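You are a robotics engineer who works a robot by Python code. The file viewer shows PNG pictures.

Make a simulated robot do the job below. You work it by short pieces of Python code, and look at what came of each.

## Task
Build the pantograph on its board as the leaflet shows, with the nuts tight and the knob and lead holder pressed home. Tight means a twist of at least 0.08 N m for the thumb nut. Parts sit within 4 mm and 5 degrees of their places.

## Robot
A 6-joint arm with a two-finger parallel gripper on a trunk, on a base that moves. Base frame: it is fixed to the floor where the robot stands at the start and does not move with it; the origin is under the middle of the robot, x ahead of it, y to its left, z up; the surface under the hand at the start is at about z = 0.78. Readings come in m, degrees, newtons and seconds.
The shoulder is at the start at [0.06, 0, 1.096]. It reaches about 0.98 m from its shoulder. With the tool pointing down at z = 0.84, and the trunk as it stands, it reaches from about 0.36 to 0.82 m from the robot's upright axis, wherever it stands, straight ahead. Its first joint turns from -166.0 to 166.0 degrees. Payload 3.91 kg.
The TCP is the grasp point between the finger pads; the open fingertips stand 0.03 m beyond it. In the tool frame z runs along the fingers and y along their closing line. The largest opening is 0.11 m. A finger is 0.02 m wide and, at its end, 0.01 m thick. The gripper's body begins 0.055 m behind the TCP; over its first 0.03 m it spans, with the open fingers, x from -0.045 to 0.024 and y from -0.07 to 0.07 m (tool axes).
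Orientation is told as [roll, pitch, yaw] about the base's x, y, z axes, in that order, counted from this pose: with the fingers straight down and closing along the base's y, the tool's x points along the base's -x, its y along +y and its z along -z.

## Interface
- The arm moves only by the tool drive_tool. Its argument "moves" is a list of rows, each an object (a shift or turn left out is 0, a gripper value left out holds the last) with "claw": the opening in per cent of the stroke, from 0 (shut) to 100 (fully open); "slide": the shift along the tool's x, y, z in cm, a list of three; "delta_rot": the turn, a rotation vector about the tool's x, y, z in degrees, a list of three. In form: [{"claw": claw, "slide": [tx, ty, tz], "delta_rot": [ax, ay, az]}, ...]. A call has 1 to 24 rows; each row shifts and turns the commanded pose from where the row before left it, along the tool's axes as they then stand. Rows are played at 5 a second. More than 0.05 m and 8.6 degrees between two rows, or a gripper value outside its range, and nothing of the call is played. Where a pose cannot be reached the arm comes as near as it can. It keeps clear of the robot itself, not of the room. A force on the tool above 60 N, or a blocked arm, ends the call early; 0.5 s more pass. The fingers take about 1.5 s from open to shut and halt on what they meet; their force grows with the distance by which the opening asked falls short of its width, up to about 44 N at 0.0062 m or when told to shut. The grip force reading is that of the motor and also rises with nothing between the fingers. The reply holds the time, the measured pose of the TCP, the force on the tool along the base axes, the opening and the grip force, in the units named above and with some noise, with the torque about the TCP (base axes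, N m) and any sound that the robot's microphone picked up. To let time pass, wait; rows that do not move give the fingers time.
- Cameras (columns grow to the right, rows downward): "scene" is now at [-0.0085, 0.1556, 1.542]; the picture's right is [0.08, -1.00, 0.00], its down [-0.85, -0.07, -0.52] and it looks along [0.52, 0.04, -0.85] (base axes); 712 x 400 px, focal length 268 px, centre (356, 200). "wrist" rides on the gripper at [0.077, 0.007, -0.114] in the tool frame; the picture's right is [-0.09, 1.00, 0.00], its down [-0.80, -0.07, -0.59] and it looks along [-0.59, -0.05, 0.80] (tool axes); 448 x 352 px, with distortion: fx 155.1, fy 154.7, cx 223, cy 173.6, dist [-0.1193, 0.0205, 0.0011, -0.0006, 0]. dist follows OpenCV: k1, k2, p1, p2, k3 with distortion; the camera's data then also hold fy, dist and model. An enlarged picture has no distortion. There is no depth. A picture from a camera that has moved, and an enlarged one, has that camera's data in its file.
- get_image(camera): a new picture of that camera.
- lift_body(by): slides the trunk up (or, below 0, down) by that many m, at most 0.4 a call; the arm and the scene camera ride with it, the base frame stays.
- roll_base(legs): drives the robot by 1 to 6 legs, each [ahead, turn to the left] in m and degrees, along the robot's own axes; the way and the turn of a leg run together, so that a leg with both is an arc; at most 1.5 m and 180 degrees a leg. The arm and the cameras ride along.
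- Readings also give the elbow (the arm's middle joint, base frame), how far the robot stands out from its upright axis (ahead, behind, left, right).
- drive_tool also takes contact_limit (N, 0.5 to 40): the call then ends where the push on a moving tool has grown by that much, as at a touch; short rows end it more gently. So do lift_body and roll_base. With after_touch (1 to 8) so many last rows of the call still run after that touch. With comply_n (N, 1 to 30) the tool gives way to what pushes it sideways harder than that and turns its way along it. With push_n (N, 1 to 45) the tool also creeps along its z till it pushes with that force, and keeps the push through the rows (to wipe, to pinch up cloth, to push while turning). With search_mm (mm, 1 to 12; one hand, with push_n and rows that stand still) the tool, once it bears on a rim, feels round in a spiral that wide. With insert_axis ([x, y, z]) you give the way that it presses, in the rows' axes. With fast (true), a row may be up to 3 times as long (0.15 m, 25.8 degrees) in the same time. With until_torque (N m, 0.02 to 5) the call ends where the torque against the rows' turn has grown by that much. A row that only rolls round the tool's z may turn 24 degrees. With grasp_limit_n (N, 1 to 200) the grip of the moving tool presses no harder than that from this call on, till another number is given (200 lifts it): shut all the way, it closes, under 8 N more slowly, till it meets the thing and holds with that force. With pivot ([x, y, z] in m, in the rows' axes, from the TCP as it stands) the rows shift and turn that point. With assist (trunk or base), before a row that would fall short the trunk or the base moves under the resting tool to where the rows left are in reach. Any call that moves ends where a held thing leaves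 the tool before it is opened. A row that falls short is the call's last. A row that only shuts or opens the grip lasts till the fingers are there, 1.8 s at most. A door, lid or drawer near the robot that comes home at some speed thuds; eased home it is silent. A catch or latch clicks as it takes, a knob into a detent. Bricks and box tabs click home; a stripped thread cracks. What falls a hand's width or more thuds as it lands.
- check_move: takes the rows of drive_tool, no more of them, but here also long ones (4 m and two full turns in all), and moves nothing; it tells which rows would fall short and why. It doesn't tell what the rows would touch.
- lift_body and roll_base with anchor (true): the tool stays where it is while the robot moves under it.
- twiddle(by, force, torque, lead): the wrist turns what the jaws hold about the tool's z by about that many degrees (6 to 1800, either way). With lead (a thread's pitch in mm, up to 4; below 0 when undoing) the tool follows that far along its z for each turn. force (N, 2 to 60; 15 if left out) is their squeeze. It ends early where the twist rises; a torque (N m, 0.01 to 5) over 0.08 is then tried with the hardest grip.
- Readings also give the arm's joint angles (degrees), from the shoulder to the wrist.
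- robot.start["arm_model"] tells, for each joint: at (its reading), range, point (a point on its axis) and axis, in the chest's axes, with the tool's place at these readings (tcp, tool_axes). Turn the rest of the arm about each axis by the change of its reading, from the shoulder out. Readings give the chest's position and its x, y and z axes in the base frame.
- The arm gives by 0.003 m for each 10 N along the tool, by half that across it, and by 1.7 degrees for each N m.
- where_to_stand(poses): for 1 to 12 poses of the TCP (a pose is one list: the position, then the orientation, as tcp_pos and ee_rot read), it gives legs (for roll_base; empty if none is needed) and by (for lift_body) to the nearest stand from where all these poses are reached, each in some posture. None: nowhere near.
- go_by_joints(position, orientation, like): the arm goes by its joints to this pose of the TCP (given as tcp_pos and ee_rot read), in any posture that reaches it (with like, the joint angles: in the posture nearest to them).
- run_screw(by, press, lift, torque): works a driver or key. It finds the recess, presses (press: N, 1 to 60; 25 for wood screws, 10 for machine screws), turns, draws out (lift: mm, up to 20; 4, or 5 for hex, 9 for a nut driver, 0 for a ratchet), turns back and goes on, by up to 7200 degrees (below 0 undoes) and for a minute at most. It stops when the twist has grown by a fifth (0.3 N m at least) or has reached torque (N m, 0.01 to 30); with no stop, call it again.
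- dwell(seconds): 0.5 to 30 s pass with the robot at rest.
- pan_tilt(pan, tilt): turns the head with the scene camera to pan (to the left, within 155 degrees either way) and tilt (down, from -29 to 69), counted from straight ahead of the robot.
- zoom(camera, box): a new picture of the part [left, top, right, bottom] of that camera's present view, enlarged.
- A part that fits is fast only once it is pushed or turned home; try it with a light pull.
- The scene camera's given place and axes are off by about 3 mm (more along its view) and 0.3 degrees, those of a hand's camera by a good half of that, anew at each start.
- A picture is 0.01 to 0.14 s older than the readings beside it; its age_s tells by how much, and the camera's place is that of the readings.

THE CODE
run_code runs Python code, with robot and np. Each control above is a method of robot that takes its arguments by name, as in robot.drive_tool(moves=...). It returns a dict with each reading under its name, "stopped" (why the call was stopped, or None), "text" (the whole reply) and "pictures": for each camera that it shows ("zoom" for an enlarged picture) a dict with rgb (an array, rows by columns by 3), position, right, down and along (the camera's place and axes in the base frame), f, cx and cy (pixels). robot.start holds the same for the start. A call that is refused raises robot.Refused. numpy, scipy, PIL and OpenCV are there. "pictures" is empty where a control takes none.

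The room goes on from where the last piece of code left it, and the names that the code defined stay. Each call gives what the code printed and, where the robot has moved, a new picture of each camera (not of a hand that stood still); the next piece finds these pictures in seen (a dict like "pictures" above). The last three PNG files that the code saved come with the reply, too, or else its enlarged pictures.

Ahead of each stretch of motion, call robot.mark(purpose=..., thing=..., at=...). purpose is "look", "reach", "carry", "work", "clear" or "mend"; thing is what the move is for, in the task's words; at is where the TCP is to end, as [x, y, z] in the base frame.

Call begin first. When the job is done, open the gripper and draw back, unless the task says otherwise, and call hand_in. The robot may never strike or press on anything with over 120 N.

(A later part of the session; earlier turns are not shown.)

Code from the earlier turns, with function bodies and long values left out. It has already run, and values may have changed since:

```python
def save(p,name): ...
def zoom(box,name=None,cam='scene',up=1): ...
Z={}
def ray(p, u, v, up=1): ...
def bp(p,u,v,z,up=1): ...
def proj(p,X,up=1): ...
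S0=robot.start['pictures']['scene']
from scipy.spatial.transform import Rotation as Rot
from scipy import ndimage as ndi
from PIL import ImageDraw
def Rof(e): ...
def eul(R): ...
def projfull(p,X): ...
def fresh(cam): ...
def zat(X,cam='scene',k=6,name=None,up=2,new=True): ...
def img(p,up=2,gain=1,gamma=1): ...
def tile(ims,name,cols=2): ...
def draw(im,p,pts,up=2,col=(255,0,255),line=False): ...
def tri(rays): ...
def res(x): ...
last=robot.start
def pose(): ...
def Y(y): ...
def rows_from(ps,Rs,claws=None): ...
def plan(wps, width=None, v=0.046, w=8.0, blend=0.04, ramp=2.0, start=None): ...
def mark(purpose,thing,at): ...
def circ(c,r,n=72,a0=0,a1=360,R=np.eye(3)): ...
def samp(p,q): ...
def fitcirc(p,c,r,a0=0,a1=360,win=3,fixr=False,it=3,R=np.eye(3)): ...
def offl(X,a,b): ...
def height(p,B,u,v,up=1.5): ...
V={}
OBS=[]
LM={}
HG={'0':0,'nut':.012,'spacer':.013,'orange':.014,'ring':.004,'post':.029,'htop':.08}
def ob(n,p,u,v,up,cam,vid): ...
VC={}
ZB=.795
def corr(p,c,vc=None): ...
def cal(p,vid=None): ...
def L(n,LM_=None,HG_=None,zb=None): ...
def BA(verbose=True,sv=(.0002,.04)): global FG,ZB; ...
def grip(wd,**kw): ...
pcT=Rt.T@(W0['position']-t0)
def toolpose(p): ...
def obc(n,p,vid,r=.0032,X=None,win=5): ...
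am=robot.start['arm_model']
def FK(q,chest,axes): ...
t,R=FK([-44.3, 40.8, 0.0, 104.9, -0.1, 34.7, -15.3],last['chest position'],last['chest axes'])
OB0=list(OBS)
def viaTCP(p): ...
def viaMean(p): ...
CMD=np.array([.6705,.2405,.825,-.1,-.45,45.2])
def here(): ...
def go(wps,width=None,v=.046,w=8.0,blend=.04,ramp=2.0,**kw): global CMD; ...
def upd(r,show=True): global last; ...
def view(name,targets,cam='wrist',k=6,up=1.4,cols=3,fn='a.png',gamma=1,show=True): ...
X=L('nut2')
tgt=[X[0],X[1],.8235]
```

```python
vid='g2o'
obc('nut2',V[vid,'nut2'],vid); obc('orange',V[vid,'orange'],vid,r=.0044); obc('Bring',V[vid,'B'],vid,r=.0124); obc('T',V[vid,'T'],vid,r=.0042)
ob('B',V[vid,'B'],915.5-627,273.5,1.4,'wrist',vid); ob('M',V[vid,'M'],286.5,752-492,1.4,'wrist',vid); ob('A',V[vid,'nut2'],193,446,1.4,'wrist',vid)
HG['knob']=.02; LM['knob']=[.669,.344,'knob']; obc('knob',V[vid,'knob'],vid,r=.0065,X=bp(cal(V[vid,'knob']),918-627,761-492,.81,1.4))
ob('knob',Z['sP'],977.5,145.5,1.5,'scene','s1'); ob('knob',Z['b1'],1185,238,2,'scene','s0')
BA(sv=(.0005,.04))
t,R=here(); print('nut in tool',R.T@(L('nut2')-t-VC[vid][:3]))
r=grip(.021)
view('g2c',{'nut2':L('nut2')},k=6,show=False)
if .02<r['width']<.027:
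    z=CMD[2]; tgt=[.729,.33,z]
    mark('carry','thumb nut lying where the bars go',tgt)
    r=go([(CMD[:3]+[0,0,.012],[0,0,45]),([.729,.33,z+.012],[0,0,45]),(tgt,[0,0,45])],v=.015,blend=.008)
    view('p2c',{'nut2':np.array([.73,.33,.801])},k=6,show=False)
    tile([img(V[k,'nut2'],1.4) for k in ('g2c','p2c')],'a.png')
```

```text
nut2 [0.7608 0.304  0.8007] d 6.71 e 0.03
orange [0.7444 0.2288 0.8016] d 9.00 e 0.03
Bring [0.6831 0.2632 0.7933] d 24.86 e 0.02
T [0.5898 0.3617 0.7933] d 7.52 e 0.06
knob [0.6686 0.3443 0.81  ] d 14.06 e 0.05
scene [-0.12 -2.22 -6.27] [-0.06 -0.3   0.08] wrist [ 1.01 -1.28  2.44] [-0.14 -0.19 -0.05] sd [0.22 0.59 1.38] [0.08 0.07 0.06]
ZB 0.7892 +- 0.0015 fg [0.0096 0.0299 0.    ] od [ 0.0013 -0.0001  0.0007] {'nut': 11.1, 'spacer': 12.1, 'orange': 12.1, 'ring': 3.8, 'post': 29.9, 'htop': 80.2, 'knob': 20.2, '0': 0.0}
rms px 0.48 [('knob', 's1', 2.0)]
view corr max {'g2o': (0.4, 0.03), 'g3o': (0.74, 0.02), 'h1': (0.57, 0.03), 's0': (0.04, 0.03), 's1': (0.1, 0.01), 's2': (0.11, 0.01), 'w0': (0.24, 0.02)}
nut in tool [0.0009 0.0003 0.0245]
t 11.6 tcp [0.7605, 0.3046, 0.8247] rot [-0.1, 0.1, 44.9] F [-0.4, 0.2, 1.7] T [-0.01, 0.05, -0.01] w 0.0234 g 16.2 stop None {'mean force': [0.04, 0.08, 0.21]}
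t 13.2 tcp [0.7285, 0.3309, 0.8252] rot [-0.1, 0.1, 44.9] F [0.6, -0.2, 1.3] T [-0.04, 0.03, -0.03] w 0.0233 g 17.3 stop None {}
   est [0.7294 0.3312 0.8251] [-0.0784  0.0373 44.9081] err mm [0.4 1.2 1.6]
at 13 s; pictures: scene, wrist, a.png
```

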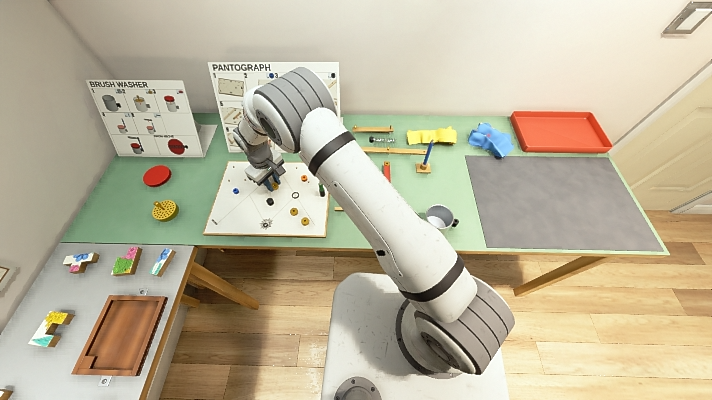

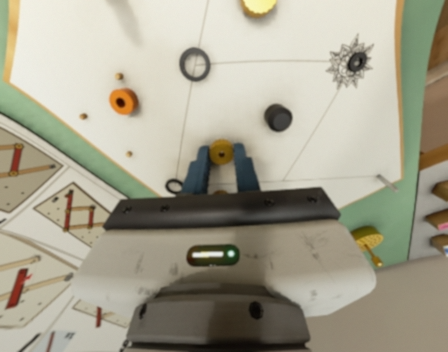

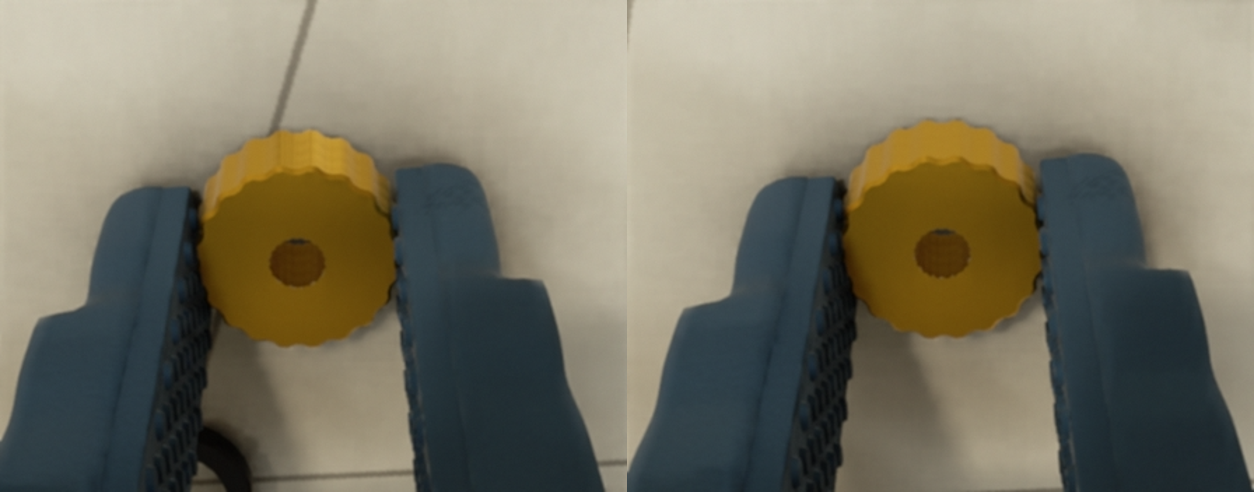

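```python
def intool(p,X,vid=None):
    # X (as seen by cal(p)) in the tool frame
    t,R=toolpose(p); return R.T@(np.asarray(X)-t)
def fromtool(p,x):
    t,R=toolpose(p); return t+R@np.asarray(x)
for k in ('g2c','p2c'):
    p=V[k,'nut2']; X,rr,e=fitcirc(cal(p),fromtool(p,[.0009,0,.0245]),.0033); print(k,intool(p,X)*1000,rr)
mark('clear','thumb nut lying where the bars go',CMD[:3])
grip(.036)
X=L('spacer'); tgt=[X[0]-.0005,X[1]-.001,.8215]
mark('reach','blue spacer',tgt)
r=go([([.729,.33,.858],[0,0,45]),([tgt[0],tgt[1],.858],[0,0,45]),(tgt,[0,0,45])],v=.035,blend=.02)
view('gso',{'spacer':X,'P':L('P')+[0,0,.015],'M':L('M'),'nut1':L('nut1'),'nut2b':np.array([.729,.33,.8]),'A':L('A')},k=5)
```

```text
g2c [ 0.8983 -0.0508 24.5   ] 0.0033471962887060306
p2c [ 0.8476 -0.0722 24.5001] 0.0033647683110308983
t 14.1 tcp [0.7295, 0.3298, 0.8252] rot [-0.1, 0.1, 44.9] F [0.8, -0.3, -0.5] T [0.03, 0.0, 0.01] w 0.0358 g 0.1 stop None {'mean force': [-0.05, 0.0, 0.61]}
t 16.1 tcp [0.7314, 0.4582, 0.8219] rot [-0.1, 0.2, 44.9] F [0.2, -0.6, 0.2] T [0.02, 0.0, -0.02] w 0.0358 g 0.1 stop None {}
   est [0.7325 0.4581 0.8222] [-0.134   0.1255 44.8782] err mm [0.8 0.6 0.7]
at 16 s; pictures: scene, wrist, a.png
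```

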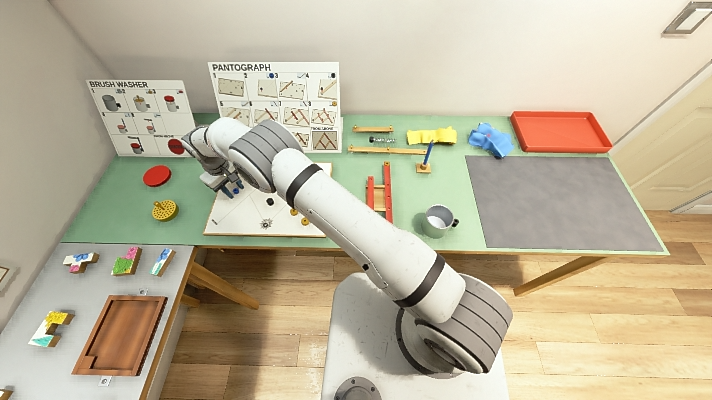

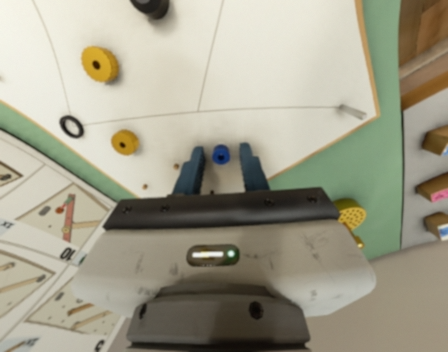

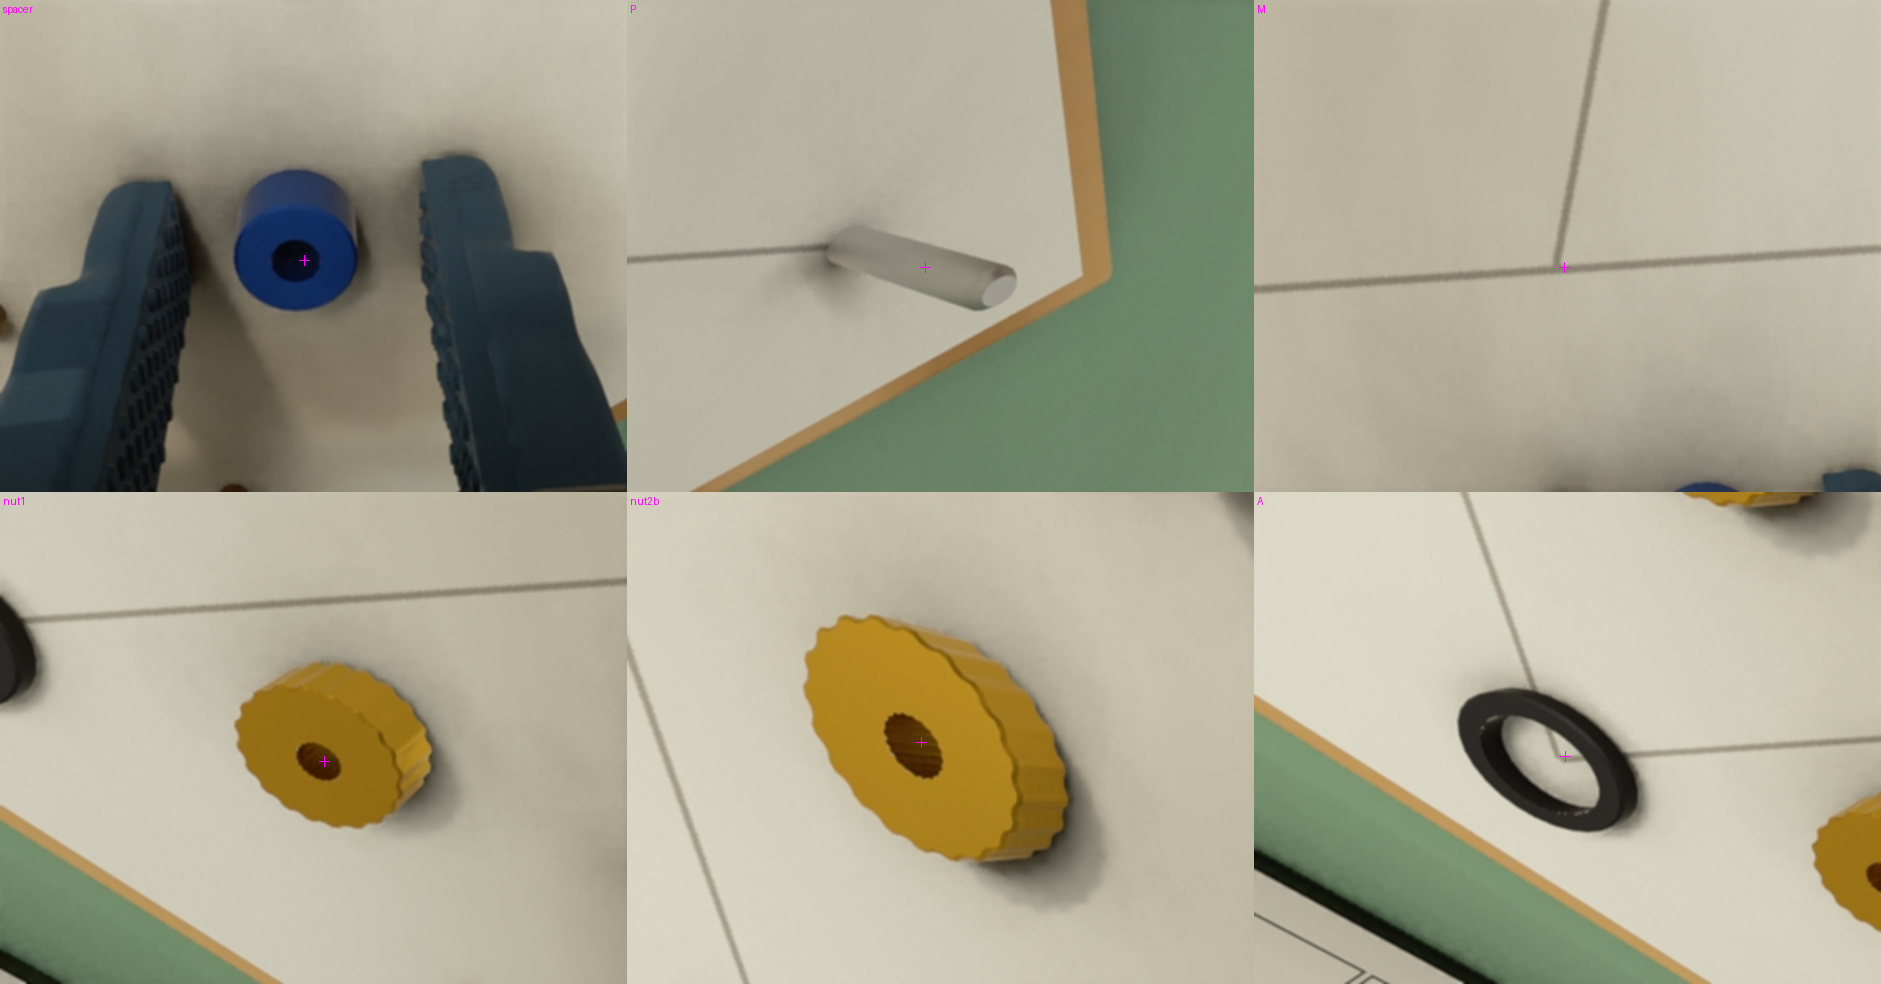

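```python
vid='gso'
def obp(n,key,u,v,r=None,vid=None,up=1.4):
    vid=vid or key[0]; p=V[key]; u%=int(p['rgb'].shape[1]*up); v%=int(p['rgb'].shape[0]*up)
    if r: return obc(n,p,vid,r=r,X=bp(cal(p),u,v,L(n)[2],up),win=3)
    ob(n,p,u,v,up,'wrist' if p['rgb'].shape[1]==448 else 'scene',vid)
LM['nut2b']=[.729,.33,'nut']
obp('spacer',(vid,'spacer'),295.5,260,.0035); obp('nut1',(vid,'nut1'),318.5,762,.0033); obp('nut2b',(vid,'nut2b'),913,745,.0033)
obp('Ptop',(vid,'P'),999.5,291); obp('NL',(vid,'P'),1082,276.5); obp('M',(vid,'M'),1556,269.5); obp('A',(vid,'A'),1559.5,759.5)
BA(sv=(.0006,.04))
r=grip(.015)
view('gsc',{'spacer':L('spacer')},k=6,show=False)
p=V['gsc','spacer']; zt_=intool(V['gso','spacer'],L('spacer')-VC['gso'][:3]); X,rr,e=fitcirc(cal(p),fromtool(p,zt_),.0035); held=intool(p,X); print(zt_*1000,held*1000,rr)
if .014<r['width']<.02:
    z=CMD[2]; Pp=L('P'); o=Y(45)@held; tgt=[Pp[0]-o[0]-.0005,Pp[1]-o[1]-.001,z+.035]
    mark('carry','blue spacer',[tgt[0],tgt[1],z])
    r=go([(CMD[:3]+[0,0,.045],[0,0,45]),([tgt[0],tgt[1],z+.048],[0,0,45]),(tgt,[0,0,45])],v=.03,blend=.02)
    view('ps1',{'P':Pp+[0,0,.015],'NL':L('NL'),'M':L('M')},k=5.5)
```

```text
spacer [0.7333 0.4577 0.8013] d 7.01 e 0.02
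nut1 [0.7847 0.3731 0.8003] d 6.58 e 0.03
nut2b [0.73   0.3295 0.8003] d 6.62 e 0.03
scene [-0.35 -1.9  -5.63] [-0.03 -0.29  0.09] wrist [ 0.97 -1.21  2.27] [-0.12 -0.18 -0.01] sd [0.19 0.58 1.36] [0.07 0.05 0.06]
ZB 0.7895 +- 0.0015 fg [0.0096 0.0299 0.0001] od [ 0.0011 -0.0002  0.0008] {'nut': 11.0, 'spacer': 12.0, 'orange': 12.1, 'ring': 3.8, 'post': 30.2, 'htop': 80.2, 'knob': 20.2, '0': 0.0}
rms px 0.51 [('P', 's1', 1.7), ('knob', 's1', 2.0)]
view corr max {'g2o': (0.19, 0.04), 'g3o': (0.89, 0.02), 'gso': (0.82, 0.05), 'h1': (0.67, 0.03), 's0': (0.05, 0.02), 's1': (0.16, 0.01), 's2': (0.12, 0.01), 'w0': (0.48, 0.04)}
t 16.9 tcp [0.7305, 0.458, 0.8223] rot [-0.1, 0.2, 44.9] F [-0.1, 0.6, 0.0] T [0.01, -0.03, 0.01] w 0.0164 g 7.9 stop None {'mean force': [-0.02, -0.14, 0.1]}
[-0.2713 -0.6915 20.9311] [ 0.2853 -0.0828 20.9326] 0.003512553733180377
t 18.9 tcp [0.6221, 0.514, 0.8578] rot [-0.2, 0.1, 44.9] F [0.2, 0.0, 0.1] T [-0.02, 0.0, 0.02] w 0.0164 g 7.3 stop None {}
   est [0.6222 0.5141 0.8579] [-0.0866  0.1315 44.8987] err mm [1.6 0.9 1.4]
at 19 s; pictures: scene, wrist, a.png
```

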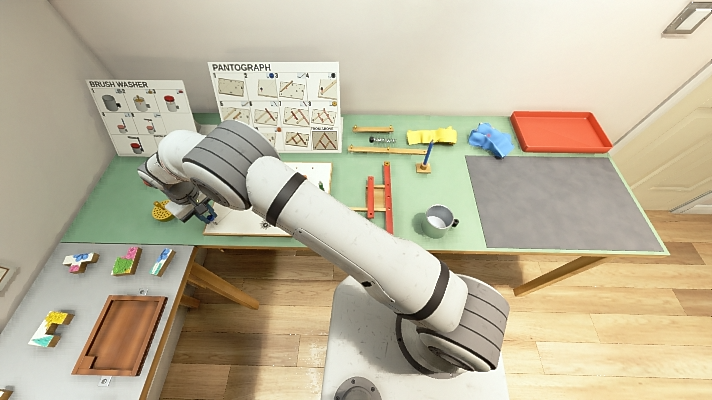

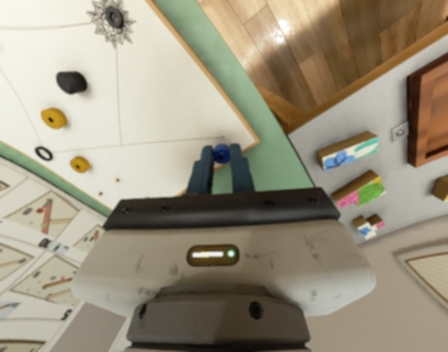

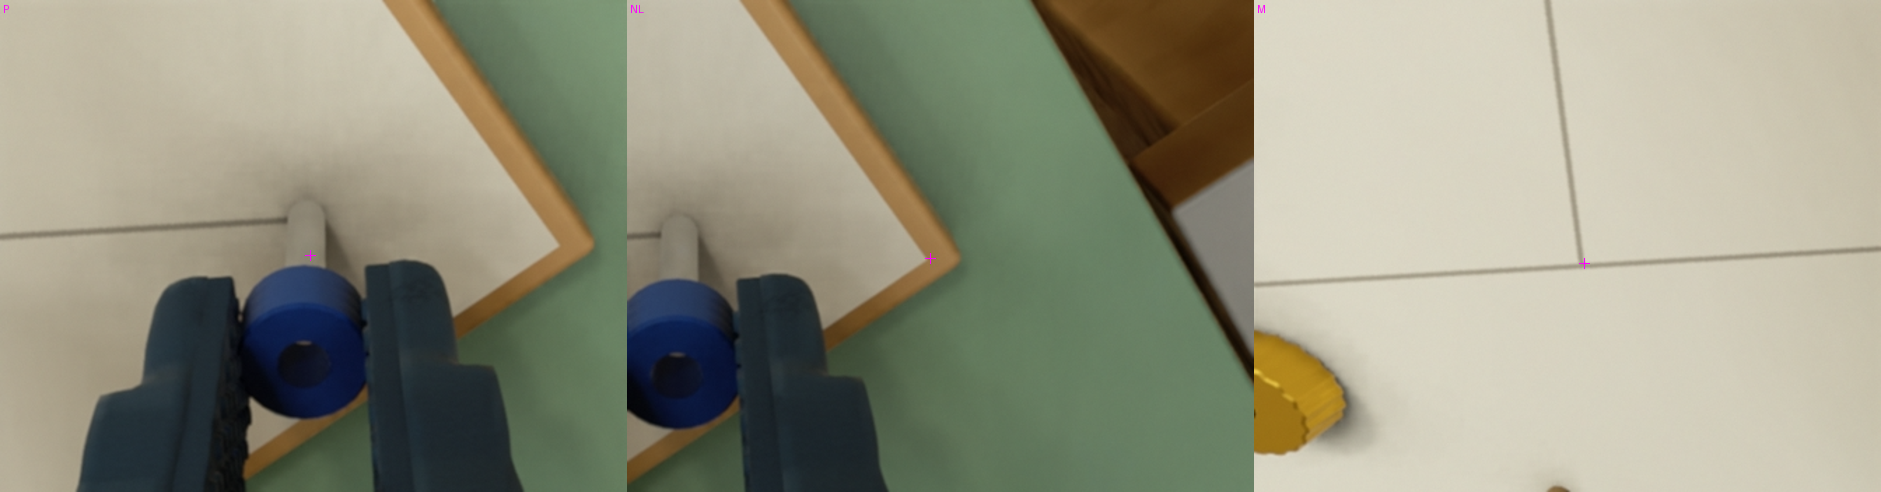

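```python
vid='ps1'
obp('NL',(vid,'P'),560,245.5); obp('M',(vid,'M'),1582,266); obp('P',(vid,'P'),306,219)
BA(False,sv=(.0006,.04))
p=V[vid,'P']; q=cal(p)
Xs,rr,e=fitcirc(q,fromtool(p,held),.0035); Pq=bp(q,306,219,ZB-VC[vid][2],1.4); d=Pq-Xs
print(VC[vid][:3]*1000,intool(p,Xs)*1000,'offset',d*1000, 'vs BA',(L('P')-VC[vid][:3]-Xs)*1000)
def rel(d,e=None): return (CMD[:3]+np.asarray(d),CMD[3:] if e is None else np.asarray(e,float))
if np.linalg.norm(d[:2])<.002:
    dz=d[2]+.012
    r=go([rel([d[0],d[1],-.003]),rel([d[0],d[1],dz-.0015])],v=.005,blend=.001,ramp=1,contact_limit=4)
    view('ps2',{'P':L('P')+[0,0,.015]},k=5.5)
```

```text
[-0.4076  0.1522 -0.1336] [ 0.3243  0.0268 20.9325] offset [ -0.2674  -0.3879 -47.0832] vs BA [ -0.4271  -0.3613 -47.0832]
t 21.6 tcp [0.6205, 0.514, 0.8228] rot [-0.1, 0.2, 44.9] F [-0.2, -0.8, 0.4] T [-0.08, 0.02, -0.01] w 0.0164 g 7.5 stop stopped in row 9: the force on the tool changed by as much as was asked; the commanded pose now lies on the row's line, as far along as the tool got {'stopped in row 9': "the force on the tool changed by as much as was asked; the commanded pose now lies on the row's line, as far along as the tool got"}
   est [0.622  0.5135 0.8227] [ 0.0066  0.1527 45.0105] err mm [1.8 0.8 2.8]
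at 22 s; pictures: scene, wrist, a.png
```

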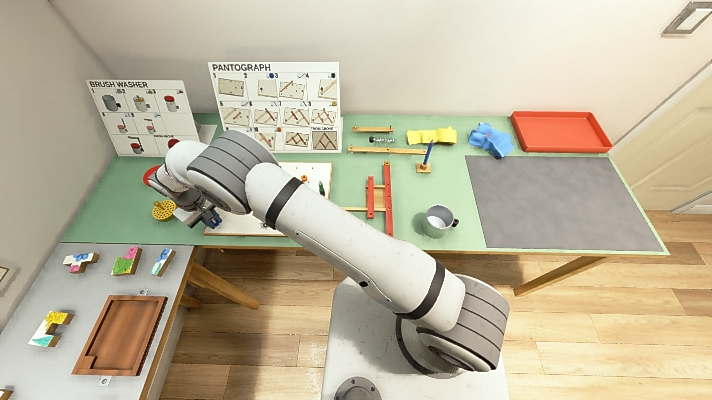

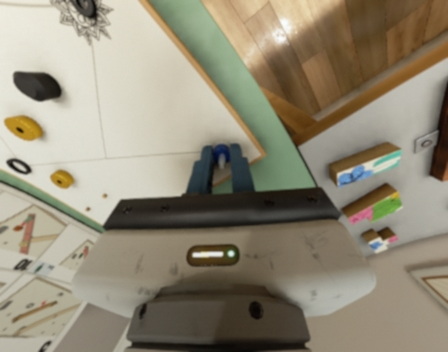

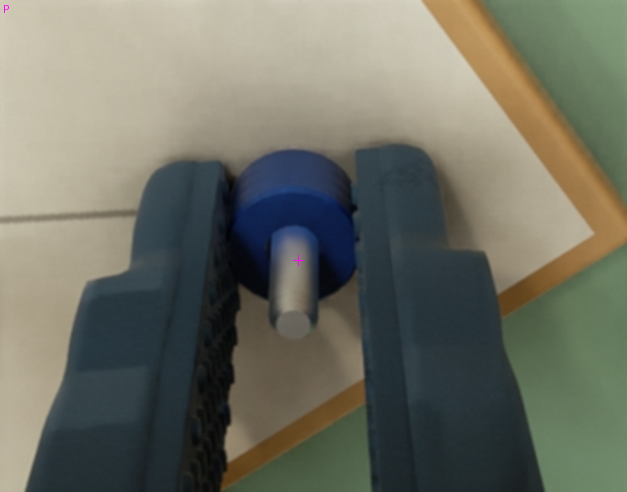

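```python
CMD=np.array([.622-.0018,.5135-.0008,.8222,0,0,45.])
def go(wps,width=None,v=.046,w=8.0,blend=.04,ramp=2.0,**kw):
    global CMD
    rows=plan(wps,width,v,w,blend,ramp,CMD)
    n=int(np.ceil(len(rows)/24)); m=int(np.ceil(len(rows)/n))
    for i in range(0,len(rows),m):
        r=upd(robot.drive_tool(moves=rows[i:i+m],**kw))
        if r['stopped']: break
    t,R=here()
    CMD=np.r_[wps[-1][0],wps[-1][1]].astype(float)
    if r['stopped']:
        if np.linalg.norm((CMD[:3]-t)[:2])<.004: CMD[2]=t[2]-.0005
        else: CMD=np.r_[t,eul(R)]
    print('   est',t,eul(R),'err mm',np.round((t-wps[-1][0])*1000,1))
    return r
def upd(r,show=True):
    global last
    last=r
    if show:
        print('t',r['time_s'],'tcp',r['tcp_pos'],'rot',r['ee_rot'],'F',r['contact_force'],'T',r['ft_torque'],'w',r['width'],'g',r['grasp_force'],'stop',r['stopped'],{k:r[k] for k in r if k not in robot.start and not k.startswith('joints allow') and not k.startswith('stopped')})
    return r
obp('Ptop',('ps2','P'),293.5,325); obp('NL',('ps2','P'),594,233.5)
BA(False,sv=(.0006,.04))
S=lambda k,u,v,up:ray(cal(Z[k]),u,v,up)
pts={'swT':[('w',286,147,2),('sSW',350,295.5,1.5)],'swB':[('w',829,244,2),('sSW',717,298.5,1.5)],'lwA':[('w',157,407,2),('sLW1',354.5,297,1.5)],'lwM':[('w',715,536,2),('sLW1',738.5,314.5,1.5)],'lwP':[('w',1287,667.5,2),('sLW2',707,322.5,1.5)]}
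for n,o in pts.items(): print(n,*tri([S(*a) for a in o]))
for zt in (.777,.779,.781):
    B={n:bp(cal(Z[o[1][0]]),o[1][1],o[1][2],zt+h,1.5) for (n,o),h in zip(pts.items(),[.0195,.0195,.0195,.0137,.008])}
    print(zt,B,np.linalg.norm(B['lwA']-B['lwP']),np.linalg.norm(B['swT']-B['swB']))
zt=.778
B={n:bp(cal(Z[o[1][0]]),o[1][1],o[1][2],zt+h,1.5) for (n,o),h in zip(pts.items(),[.0195,.0195,.0195,.0137,.008])}
print('rod',tri([S('r2',870,180,2),S('sLW2',1860-1068,199,1.5)]))
def barpose(a,b,s,depth):
    # tool forward (-x) along a->b, grasp s from a; depth = fingertip below the bar's top face
    f=(b-a)/np.linalg.norm(b-a); yaw=np.degrees(np.arctan2(f[1],f[0])); el=np.degrees(np.arcsin(f[2]))
    R=Rof([0,-el,yaw]); return a+f*s+R[:,2]*(depth-.03),np.array([0,-el,yaw])
g,e=barpose(B['lwP'],B['lwA'],.10,.009); print(g,e)
wps=[(CMD[:3]+[0,0,.09],[0,0,45]),(g+[-.005,.02,.11],e),(g+[0,0,.03],e)]
print(robot.check_move(moves=plan(wps,.036,start=CMD))['text'],len(plan(wps,.036,start=CMD)))
```

```text
swT [0.9424 0.0135 0.8015] [0.01, 0.01]
swB [ 0.9154 -0.1187  0.8024] [0.12, 0.12]
lwA [0.8445 0.0463 0.8024] [0.12, 0.12]
lwM [ 0.8172 -0.0857  0.7967] [0.14, 0.14]
lwP [ 0.7871 -0.2155  0.7941] [0.15, 0.15]
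0.777 {'swT': array([0.9475, 0.0127, 0.7965]), 'swB': array([ 0.9213, -0.1209,  0.7965]), 'lwA': array([0.8498, 0.0454, 0.7965]), 'lwM': array([ 0.8223, -0.0876,  0.7907]), 'lwP': array([ 0.7945, -0.22  ,  0.785 ])} 0.27129333807400974 0.1361489852045267
0.779 {'swT': array([0.9454, 0.013 , 0.7985]), 'swB': array([ 0.9193, -0.1202,  0.7985]), 'lwA': array([0.848 , 0.0456, 0.7985]), 'lwM': array([ 0.8206, -0.087 ,  0.7927]), 'lwP': array([ 0.7928, -0.219 ,  0.787 ])} 0.27058115101437835 0.13578626482709621
0.781 {'swT': array([0.9434, 0.0134, 0.8005]), 'swB': array([ 0.9173, -0.1195,  0.8005]), 'lwA': array([0.8462, 0.0459, 0.8005]), 'lwM': array([ 0.8189, -0.0864,  0.7947]), 'lwP': array([ 0.7912, -0.2181,  0.789 ])} 0.26986897011418165 0.13542354444966584
rod (array([ 0.7179, -0.1898,  0.9308]), [0.21, 0.21])
[ 0.8138 -0.1226  0.8112] [ 0.     -2.4327 78.2299]
every row is in reach 20
at 22 s; pictures: scene, wrist
```

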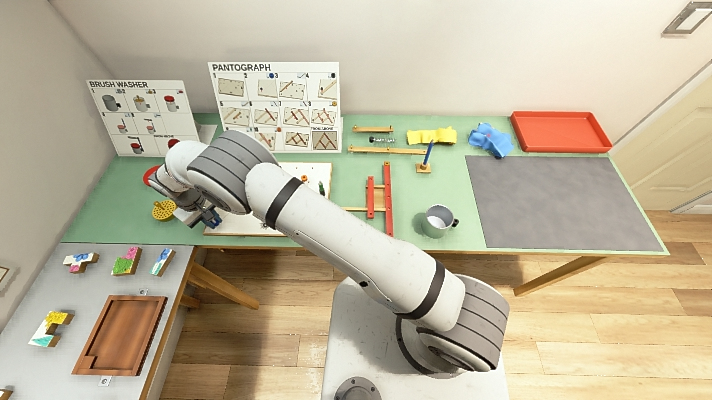

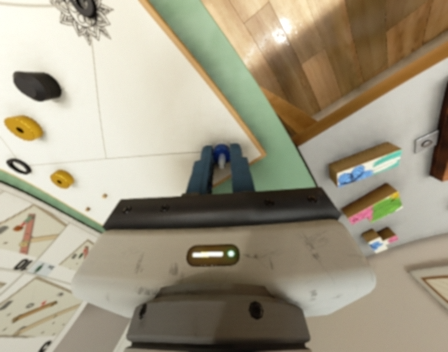

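```python
zt=.7805
B={n:bp(cal(Z[o[1][0]]),o[1][1],o[1][2],zt+h,1.5) for (n,o),h in zip(pts.items(),[.0195,.0195,.0195,.0137,.008])}
g,e=barpose(B['lwP'],B['lwA'],.10,.009); print(g,e)
mark('clear','blue spacer',CMD[:3]+[0,0,.05]); grip(.036)
mark('reach','long wood bar',g)
r=go([(CMD[:3]+[0,0,.09],[0,0,45]),(g+[-.005,.02,.11],e),(g+[-.001,-.001,.028],e)],width=.036)
view('lw1',{'hole':B['lwP'],'stud':B['lwM']+[0,-.01,0],'mid':(B['lwP']+B['lwM'])/2},k=5)
print(r['joint angles'])
```

```text
[ 0.8118 -0.1214  0.8137] [ 0.     -2.4407 78.2372]
t 22.4 tcp [0.6206, 0.5141, 0.8225] rot [-0.1, 0.2, 44.9] F [-0.6, -0.4, 0.2] T [0.0, 0.02, 0.01] w 0.0365 g 0.0 stop None {'mean force': [-0.11, -0.05, 0.37]}
t 26.9 tcp [0.8102, -0.1228, 0.8415] rot [-0.1, -2.6, 78.0] F [-0.7, 0.0, 0.8] T [-0.01, 0.02, 0.01] w 0.0365 g 0.0 stop None {}
   est [ 0.8108 -0.123   0.8413] [-0.1182 -2.6233 78.0882] err mm [-0.  -0.6 -0.5]
[-4.8, 53.6, 0.0, 85.9, 4.1, 40.4, -91.4]
at 27 s; pictures: scene, wrist, a.png
```

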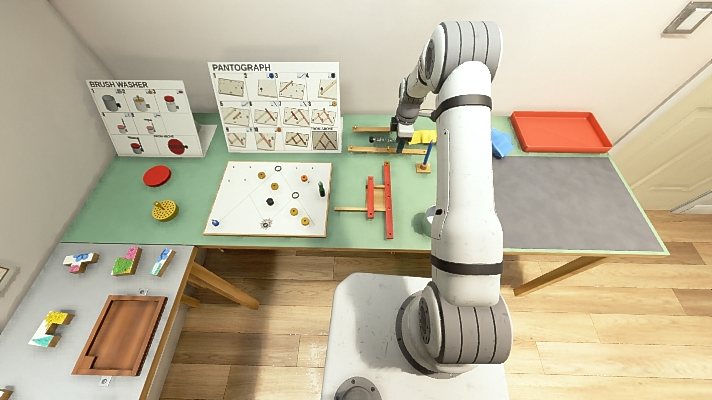

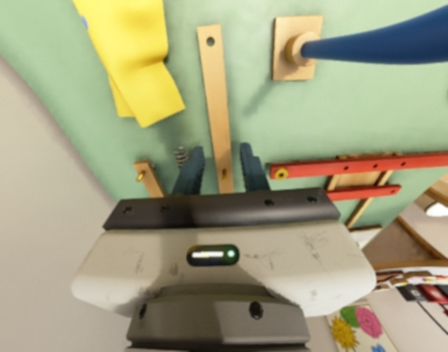

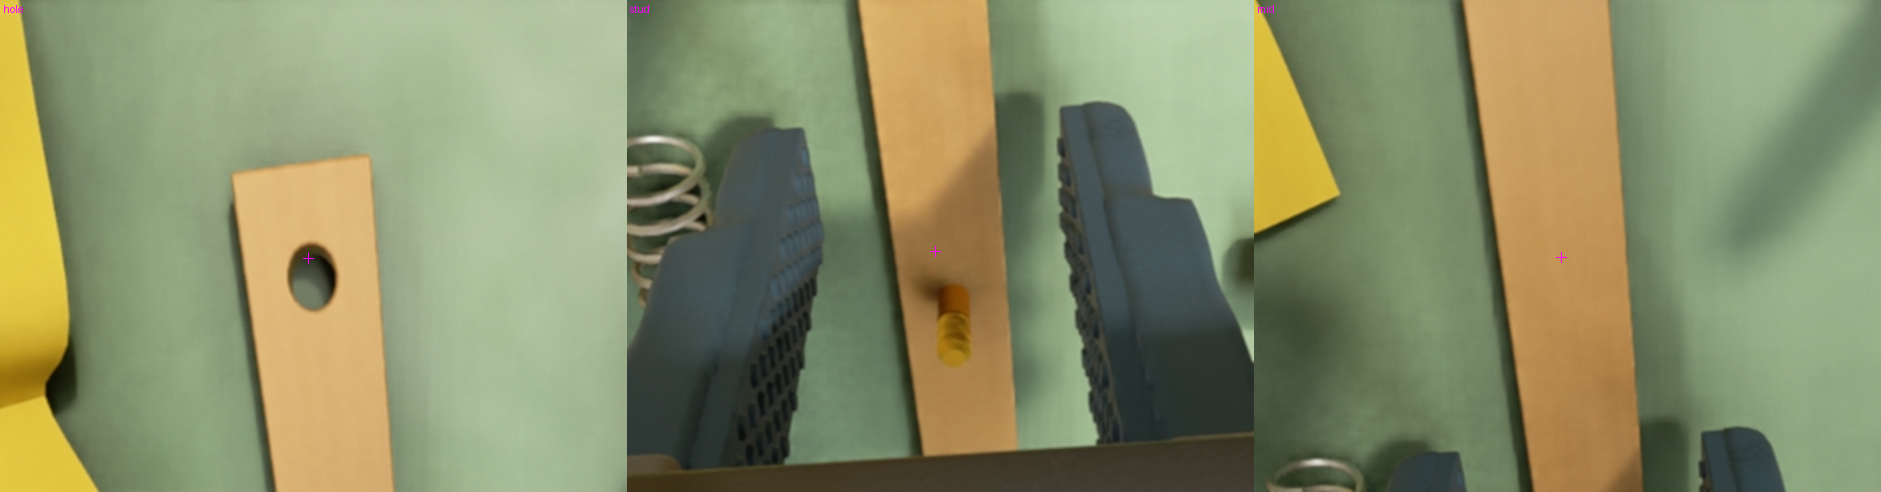

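```python
def edge(p,a,b,win=5,n=30):
    q=proj(p,np.linspace(a,b,n)); H,Wd=p['rgb'].shape[:2]; q=q[(q[:,0]>win+2)&(q[:,0]<Wd-win-2)&(q[:,1]>3)&(q[:,1]<H-3)]
    tg=q[-1]-q[0]; nn=np.array([tg[1],-tg[0]])/np.linalg.norm(tg)
    ss=np.arange(-win-1,win+1.01,.1); pr=samp(p,q[:,None]+nn*ss[None,:,None])
    gg=np.linalg.norm(ndi.gaussian_filter1d(pr,6,axis=1,order=1),axis=2); gg[:,:10]=0; gg[:,-10:]=0
    return q+nn*ss[gg.argmax(1)][:,None]
qh=cal(V['lw1','hole']); qs=cal(V['lw1','stud'])
for dz in (-.002,0,.002):
    H,rr,e_=fitcirc(qh,bp(qh,312,277,B['lwP'][2]+dz,1.4),.0036); St=bp(qs,954-627,354,B['lwM'][2]+dz+.018,1.4); Sb=bp(qs,954-627,297,B['lwM'][2]+dz,1.4)
    c1=bp(qh,232.5,174,H[2]-.0005,1.4);c2=bp(qh,370.5,155.5,H[2]-.0005,1.4)
    print(dz,H,rr*2,Sb,St,np.linalg.norm(H-Sb),np.linalg.norm(c1-c2),np.linalg.norm((c1+c2)/2-H))
H,rr,e_=fitcirc(qh,bp(qh,312,277,B['lwP'][2],1.4),.0036); Sb=bp(qs,954-627,297,B['lwM'][2],1.4)
g,e=barpose(H,Sb,.10,.009); t,R=here(); print(g,e,g-t)
```

```text
-0.002 [ 0.792  -0.2164  0.7865] 0.007331580265330613 [ 0.8195 -0.0842  0.7922] [ 0.8192 -0.0857  0.8102] 0.13510543613467266 0.019573863184703076 0.011752551324983726
0 [ 0.7919 -0.2162  0.7885] 0.007240500868017801 [ 0.8191 -0.0857  0.7942] [ 0.8187 -0.0874  0.8122] 0.1333948894080118 0.01933413867141215 0.011608563580975924
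0.002 [ 0.7918 -0.216   0.7905] 0.007150526407844769 [ 0.8186 -0.0872  0.7962] [ 0.8182 -0.0891  0.8142] 0.13168257885317472 0.019094414158121114 0.011466371381793489
[ 0.8121 -0.1193  0.8138] [ 0.     -2.449  78.2374] [ 0.0013  0.0037 -0.0275]
at 27 s; pictures: none, as the robot has not moved
```

```python
d=g+[0,0,-.0015]-t
r=go([rel(d)],v=.012,ramp=1)
r=grip(.012)
view('lw2',{'hole':H,'stud':Sb+[0,-.01,0]},k=5)
```

```text
t 28.1 tcp [0.8125, -0.1184, 0.814] rot [-0.1, -2.6, 78.1] F [0.5, 0.3, -0.3] T [0.01, -0.01, 0.02] w 0.0365 g 0.1 stop None {}
   est [ 0.8127 -0.1182  0.8139] [-0.1509 -2.6853 78.1104] err mm [0.6 0.5 1.2]
t 29.4 tcp [0.8129, -0.1184, 0.8137] rot [-0.1, -2.6, 78.1] F [-0.5, 0.5, 0.7] T [0.01, 0.02, 0.0] w 0.0188 g 43.9 stop None {'mean force': [-0.1, -0.11, 0.41]}
at 29 s; pictures: scene, wrist, a.png
```

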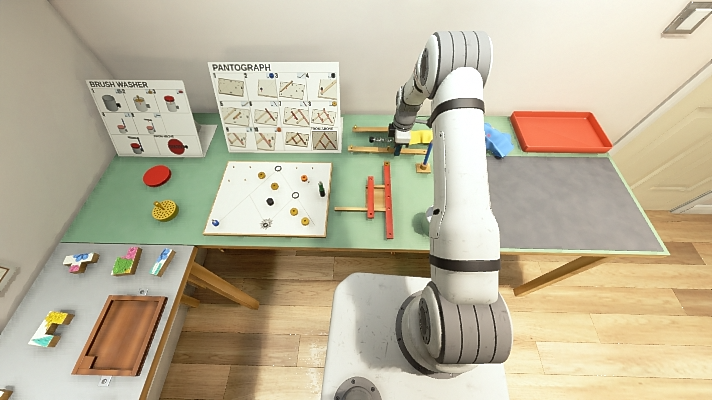

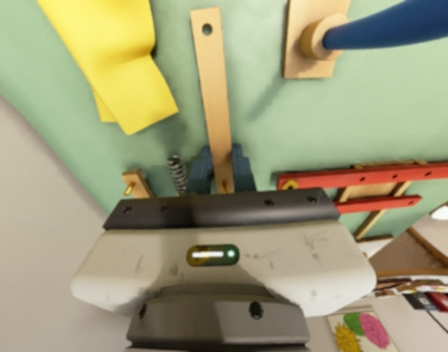

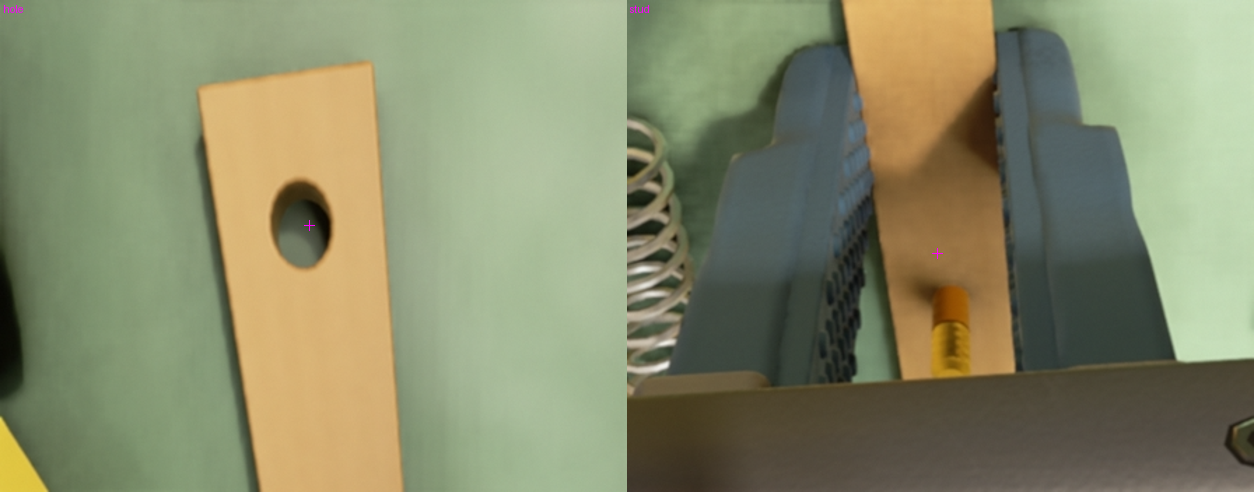

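```python
def tooltri(p,u,v,z,up=1.4):
    t,R=toolpose(p); o,d=ray(cal(p),u,v,up); o=R.T@(o-t); d=R.T@d; return o+d*(z-o[2])/d[2]
p=V['lw2','hole']; Rn=toolpose(p)[1]
for z in (.021,.022,.023,.024):
    X,rr,_=fitcirc(cal(p),fromtool(p,tooltri(p,302,224,z)),.0036,R=Rn); h=intool(p,X); s=tooltri(V['lw2','stud'],950.5-627,299,z)
    print(z,h*1000,rr*2000,s*1000,np.linalg.norm(h-s),np.linalg.norm(tooltri(p,198,87,z)-tooltri(p,373,61,z)))
print(tri([ray(cal(p),302,224,1.4),ray(qh,312,277,1.4)]))
LBL=bp(cal(S0),296,102,.782);LBR=bp(cal(S0),392,119,.782)
def clearance(wps,body,**kw):
    rows=plan(wps,start=CMD,**kw); p=CMD[:3].copy(); R=Rof(CMD[3:]); P=[]
    for row in rows:
        p2=p+R@np.array(row['slide'])/100; rv=np.radians(row['delta_rot'])
        for f in (.25,.5,.75,1): P.append(p+(p2-p)*f+body@(R@Rot.from_rotvec(rv*f).as_matrix()).T)
        p=p2;R=R@Rot.from_rotvec(rv).as_matrix()
    P=np.concatenate(P); out={}
    for n,c in {'rod':[.719,-.19,.931],'holder':L('htop')}.items():
        d=P-c; d[:,2]=np.maximum(d[:,2],0); out[n]=np.linalg.norm(d,axis=1).min()
    e=(LBL-LBR); ln=np.linalg.norm(e); e/=ln; u=np.array([e[1],-e[0],0])*np.sin(np.radians(24))+[0,0,np.cos(np.radians(24))]
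    d=P-LBR; c=np.clip(d@e,0,ln)[:,None]*e+np.clip(d@u,0,.31)[:,None]*u; out['leaflet']=np.linalg.norm(d-c,axis=1).min()
    return len(rows),{k:round(float(v),3) for k,v in out.items()}
HAND=np.array([[x,y,z] for x in(-.045,0,.024) for y in(-.07,0,.07) for z in(-.055,-.1)]+[[x,y,z] for x in(.06,.1) for y in(-.015,.03) for z in(-.1,-.15)]+[[0,y,.03] for y in(-.03,.03)])
def BAR(x0,x1,z0=.005,z1=.042): return np.array([[x,y,z] for x in np.linspace(x0,x1,25) for y in(-.01,.01) for z in(z0,z1)])
Pp,Ap=L('P'),L('A'); yaw=np.degrees(np.arctan2(*(Ap-Pp)[[1,0]])); print(yaw,np.linalg.norm(Ap-Pp))
hl=np.array([h[0],h[1],.0225]); o=Y(yaw)@hl; tgt=np.array([Pp[0]-o[0]-.001,Pp[1]-o[1]-.0007,.8545])
wps=[(CMD[:3]+[0,.004,.115],CMD[3:]),([.70,.12,.945],[0,0,45]),([tgt[0],tgt[1],.915],[0,0,yaw]),(tgt,[0,0,yaw])]
print(tgt,clearance(wps,np.r_[HAND,BAR(-.183,.112)],v=.04,w=7), robot.check_move(moves=plan(wps,start=CMD,v=.08,w=16))['text'])
```

```text
0.021 [101.4874  -0.4527  21.    ] 7.268170158863798 [-32.0284   0.1144  21.    ] 0.13351703827561684 0.01941878349182094
0.022 [101.6653  -0.5194  22.    ] 7.324495286421582 [-32.8559   0.0525  22.    ] 0.13452237049919757 0.019565073368474118
0.023 [101.8441  -0.5861  23.    ] 7.377905896697626 [-33.6833  -0.0095  23.    ] 0.1355287000316651 0.019711363245127286
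0.024 [102.0223  -0.6521  24.    ] 7.434151158597341 [-34.5108  -0.0715  24.    ] 0.13653436725925852 0.019857653121780457
(array([ 0.7922, -0.2161,  0.7916]), [0.43, 0.43])
-46.676002235164596 0.27050205639206926
[0.6906 0.4389 0.8545] (25, {'rod': 0.032, 'holder': 0.026, 'leaflet': 0.021}) every row is in reach
at 29 s; pictures: scene, wrist
```

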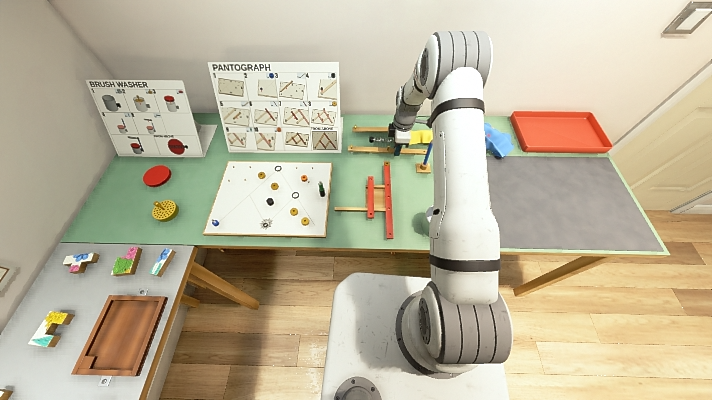

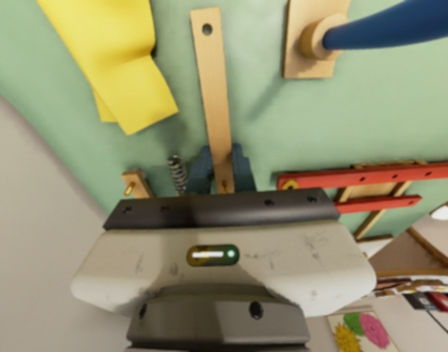

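```python
wps=[(CMD[:3]+[0,-.002,.13],CMD[3:]),([.68,.12,.955],[0,0,42]),([tgt[0],tgt[1],.915],[0,0,yaw]),(tgt,[0,0,yaw])]
c=clearance(wps,np.r_[HAND,BAR(-.183,.112)],v=.044,w=7.6); print(c)
assert min(c[1].values())>.02
mark('carry','long wood bar',[tgt[0],tgt[1],.831])
r=go(wps,v=.044,w=7.6)
t,R=here()
view('lw3',{'hole':t+R@hl,'stud':t+R@[-.02,0,.03],'knob':L('knob'),'NL':L('NL'),'T':L('T'),'P':L('P')},k=5)
view('lw3s',{'A':L('A')+[0,0,.03],'P':L('P')+[0,0,.03]},cam='scene',k=8,up=1.3,fn='b.png')
```

```text
(24, {'rod': 0.026, 'holder': 0.035, 'leaflet': 0.023})
t 34.8 tcp [0.693, 0.4386, 0.8539] rot [0.2, 0.2, -46.6] F [0.0, -0.9, -0.8] T [0.05, 0.01, 0.0] w 0.0188 g 43.8 stop None {}
   est [0.6929 0.4375 0.8534] [  0.04     0.3405 -46.7199] err mm [ 2.3 -1.4 -1.1]
at 35 s; pictures: scene, wrist, a.png, b.png
```

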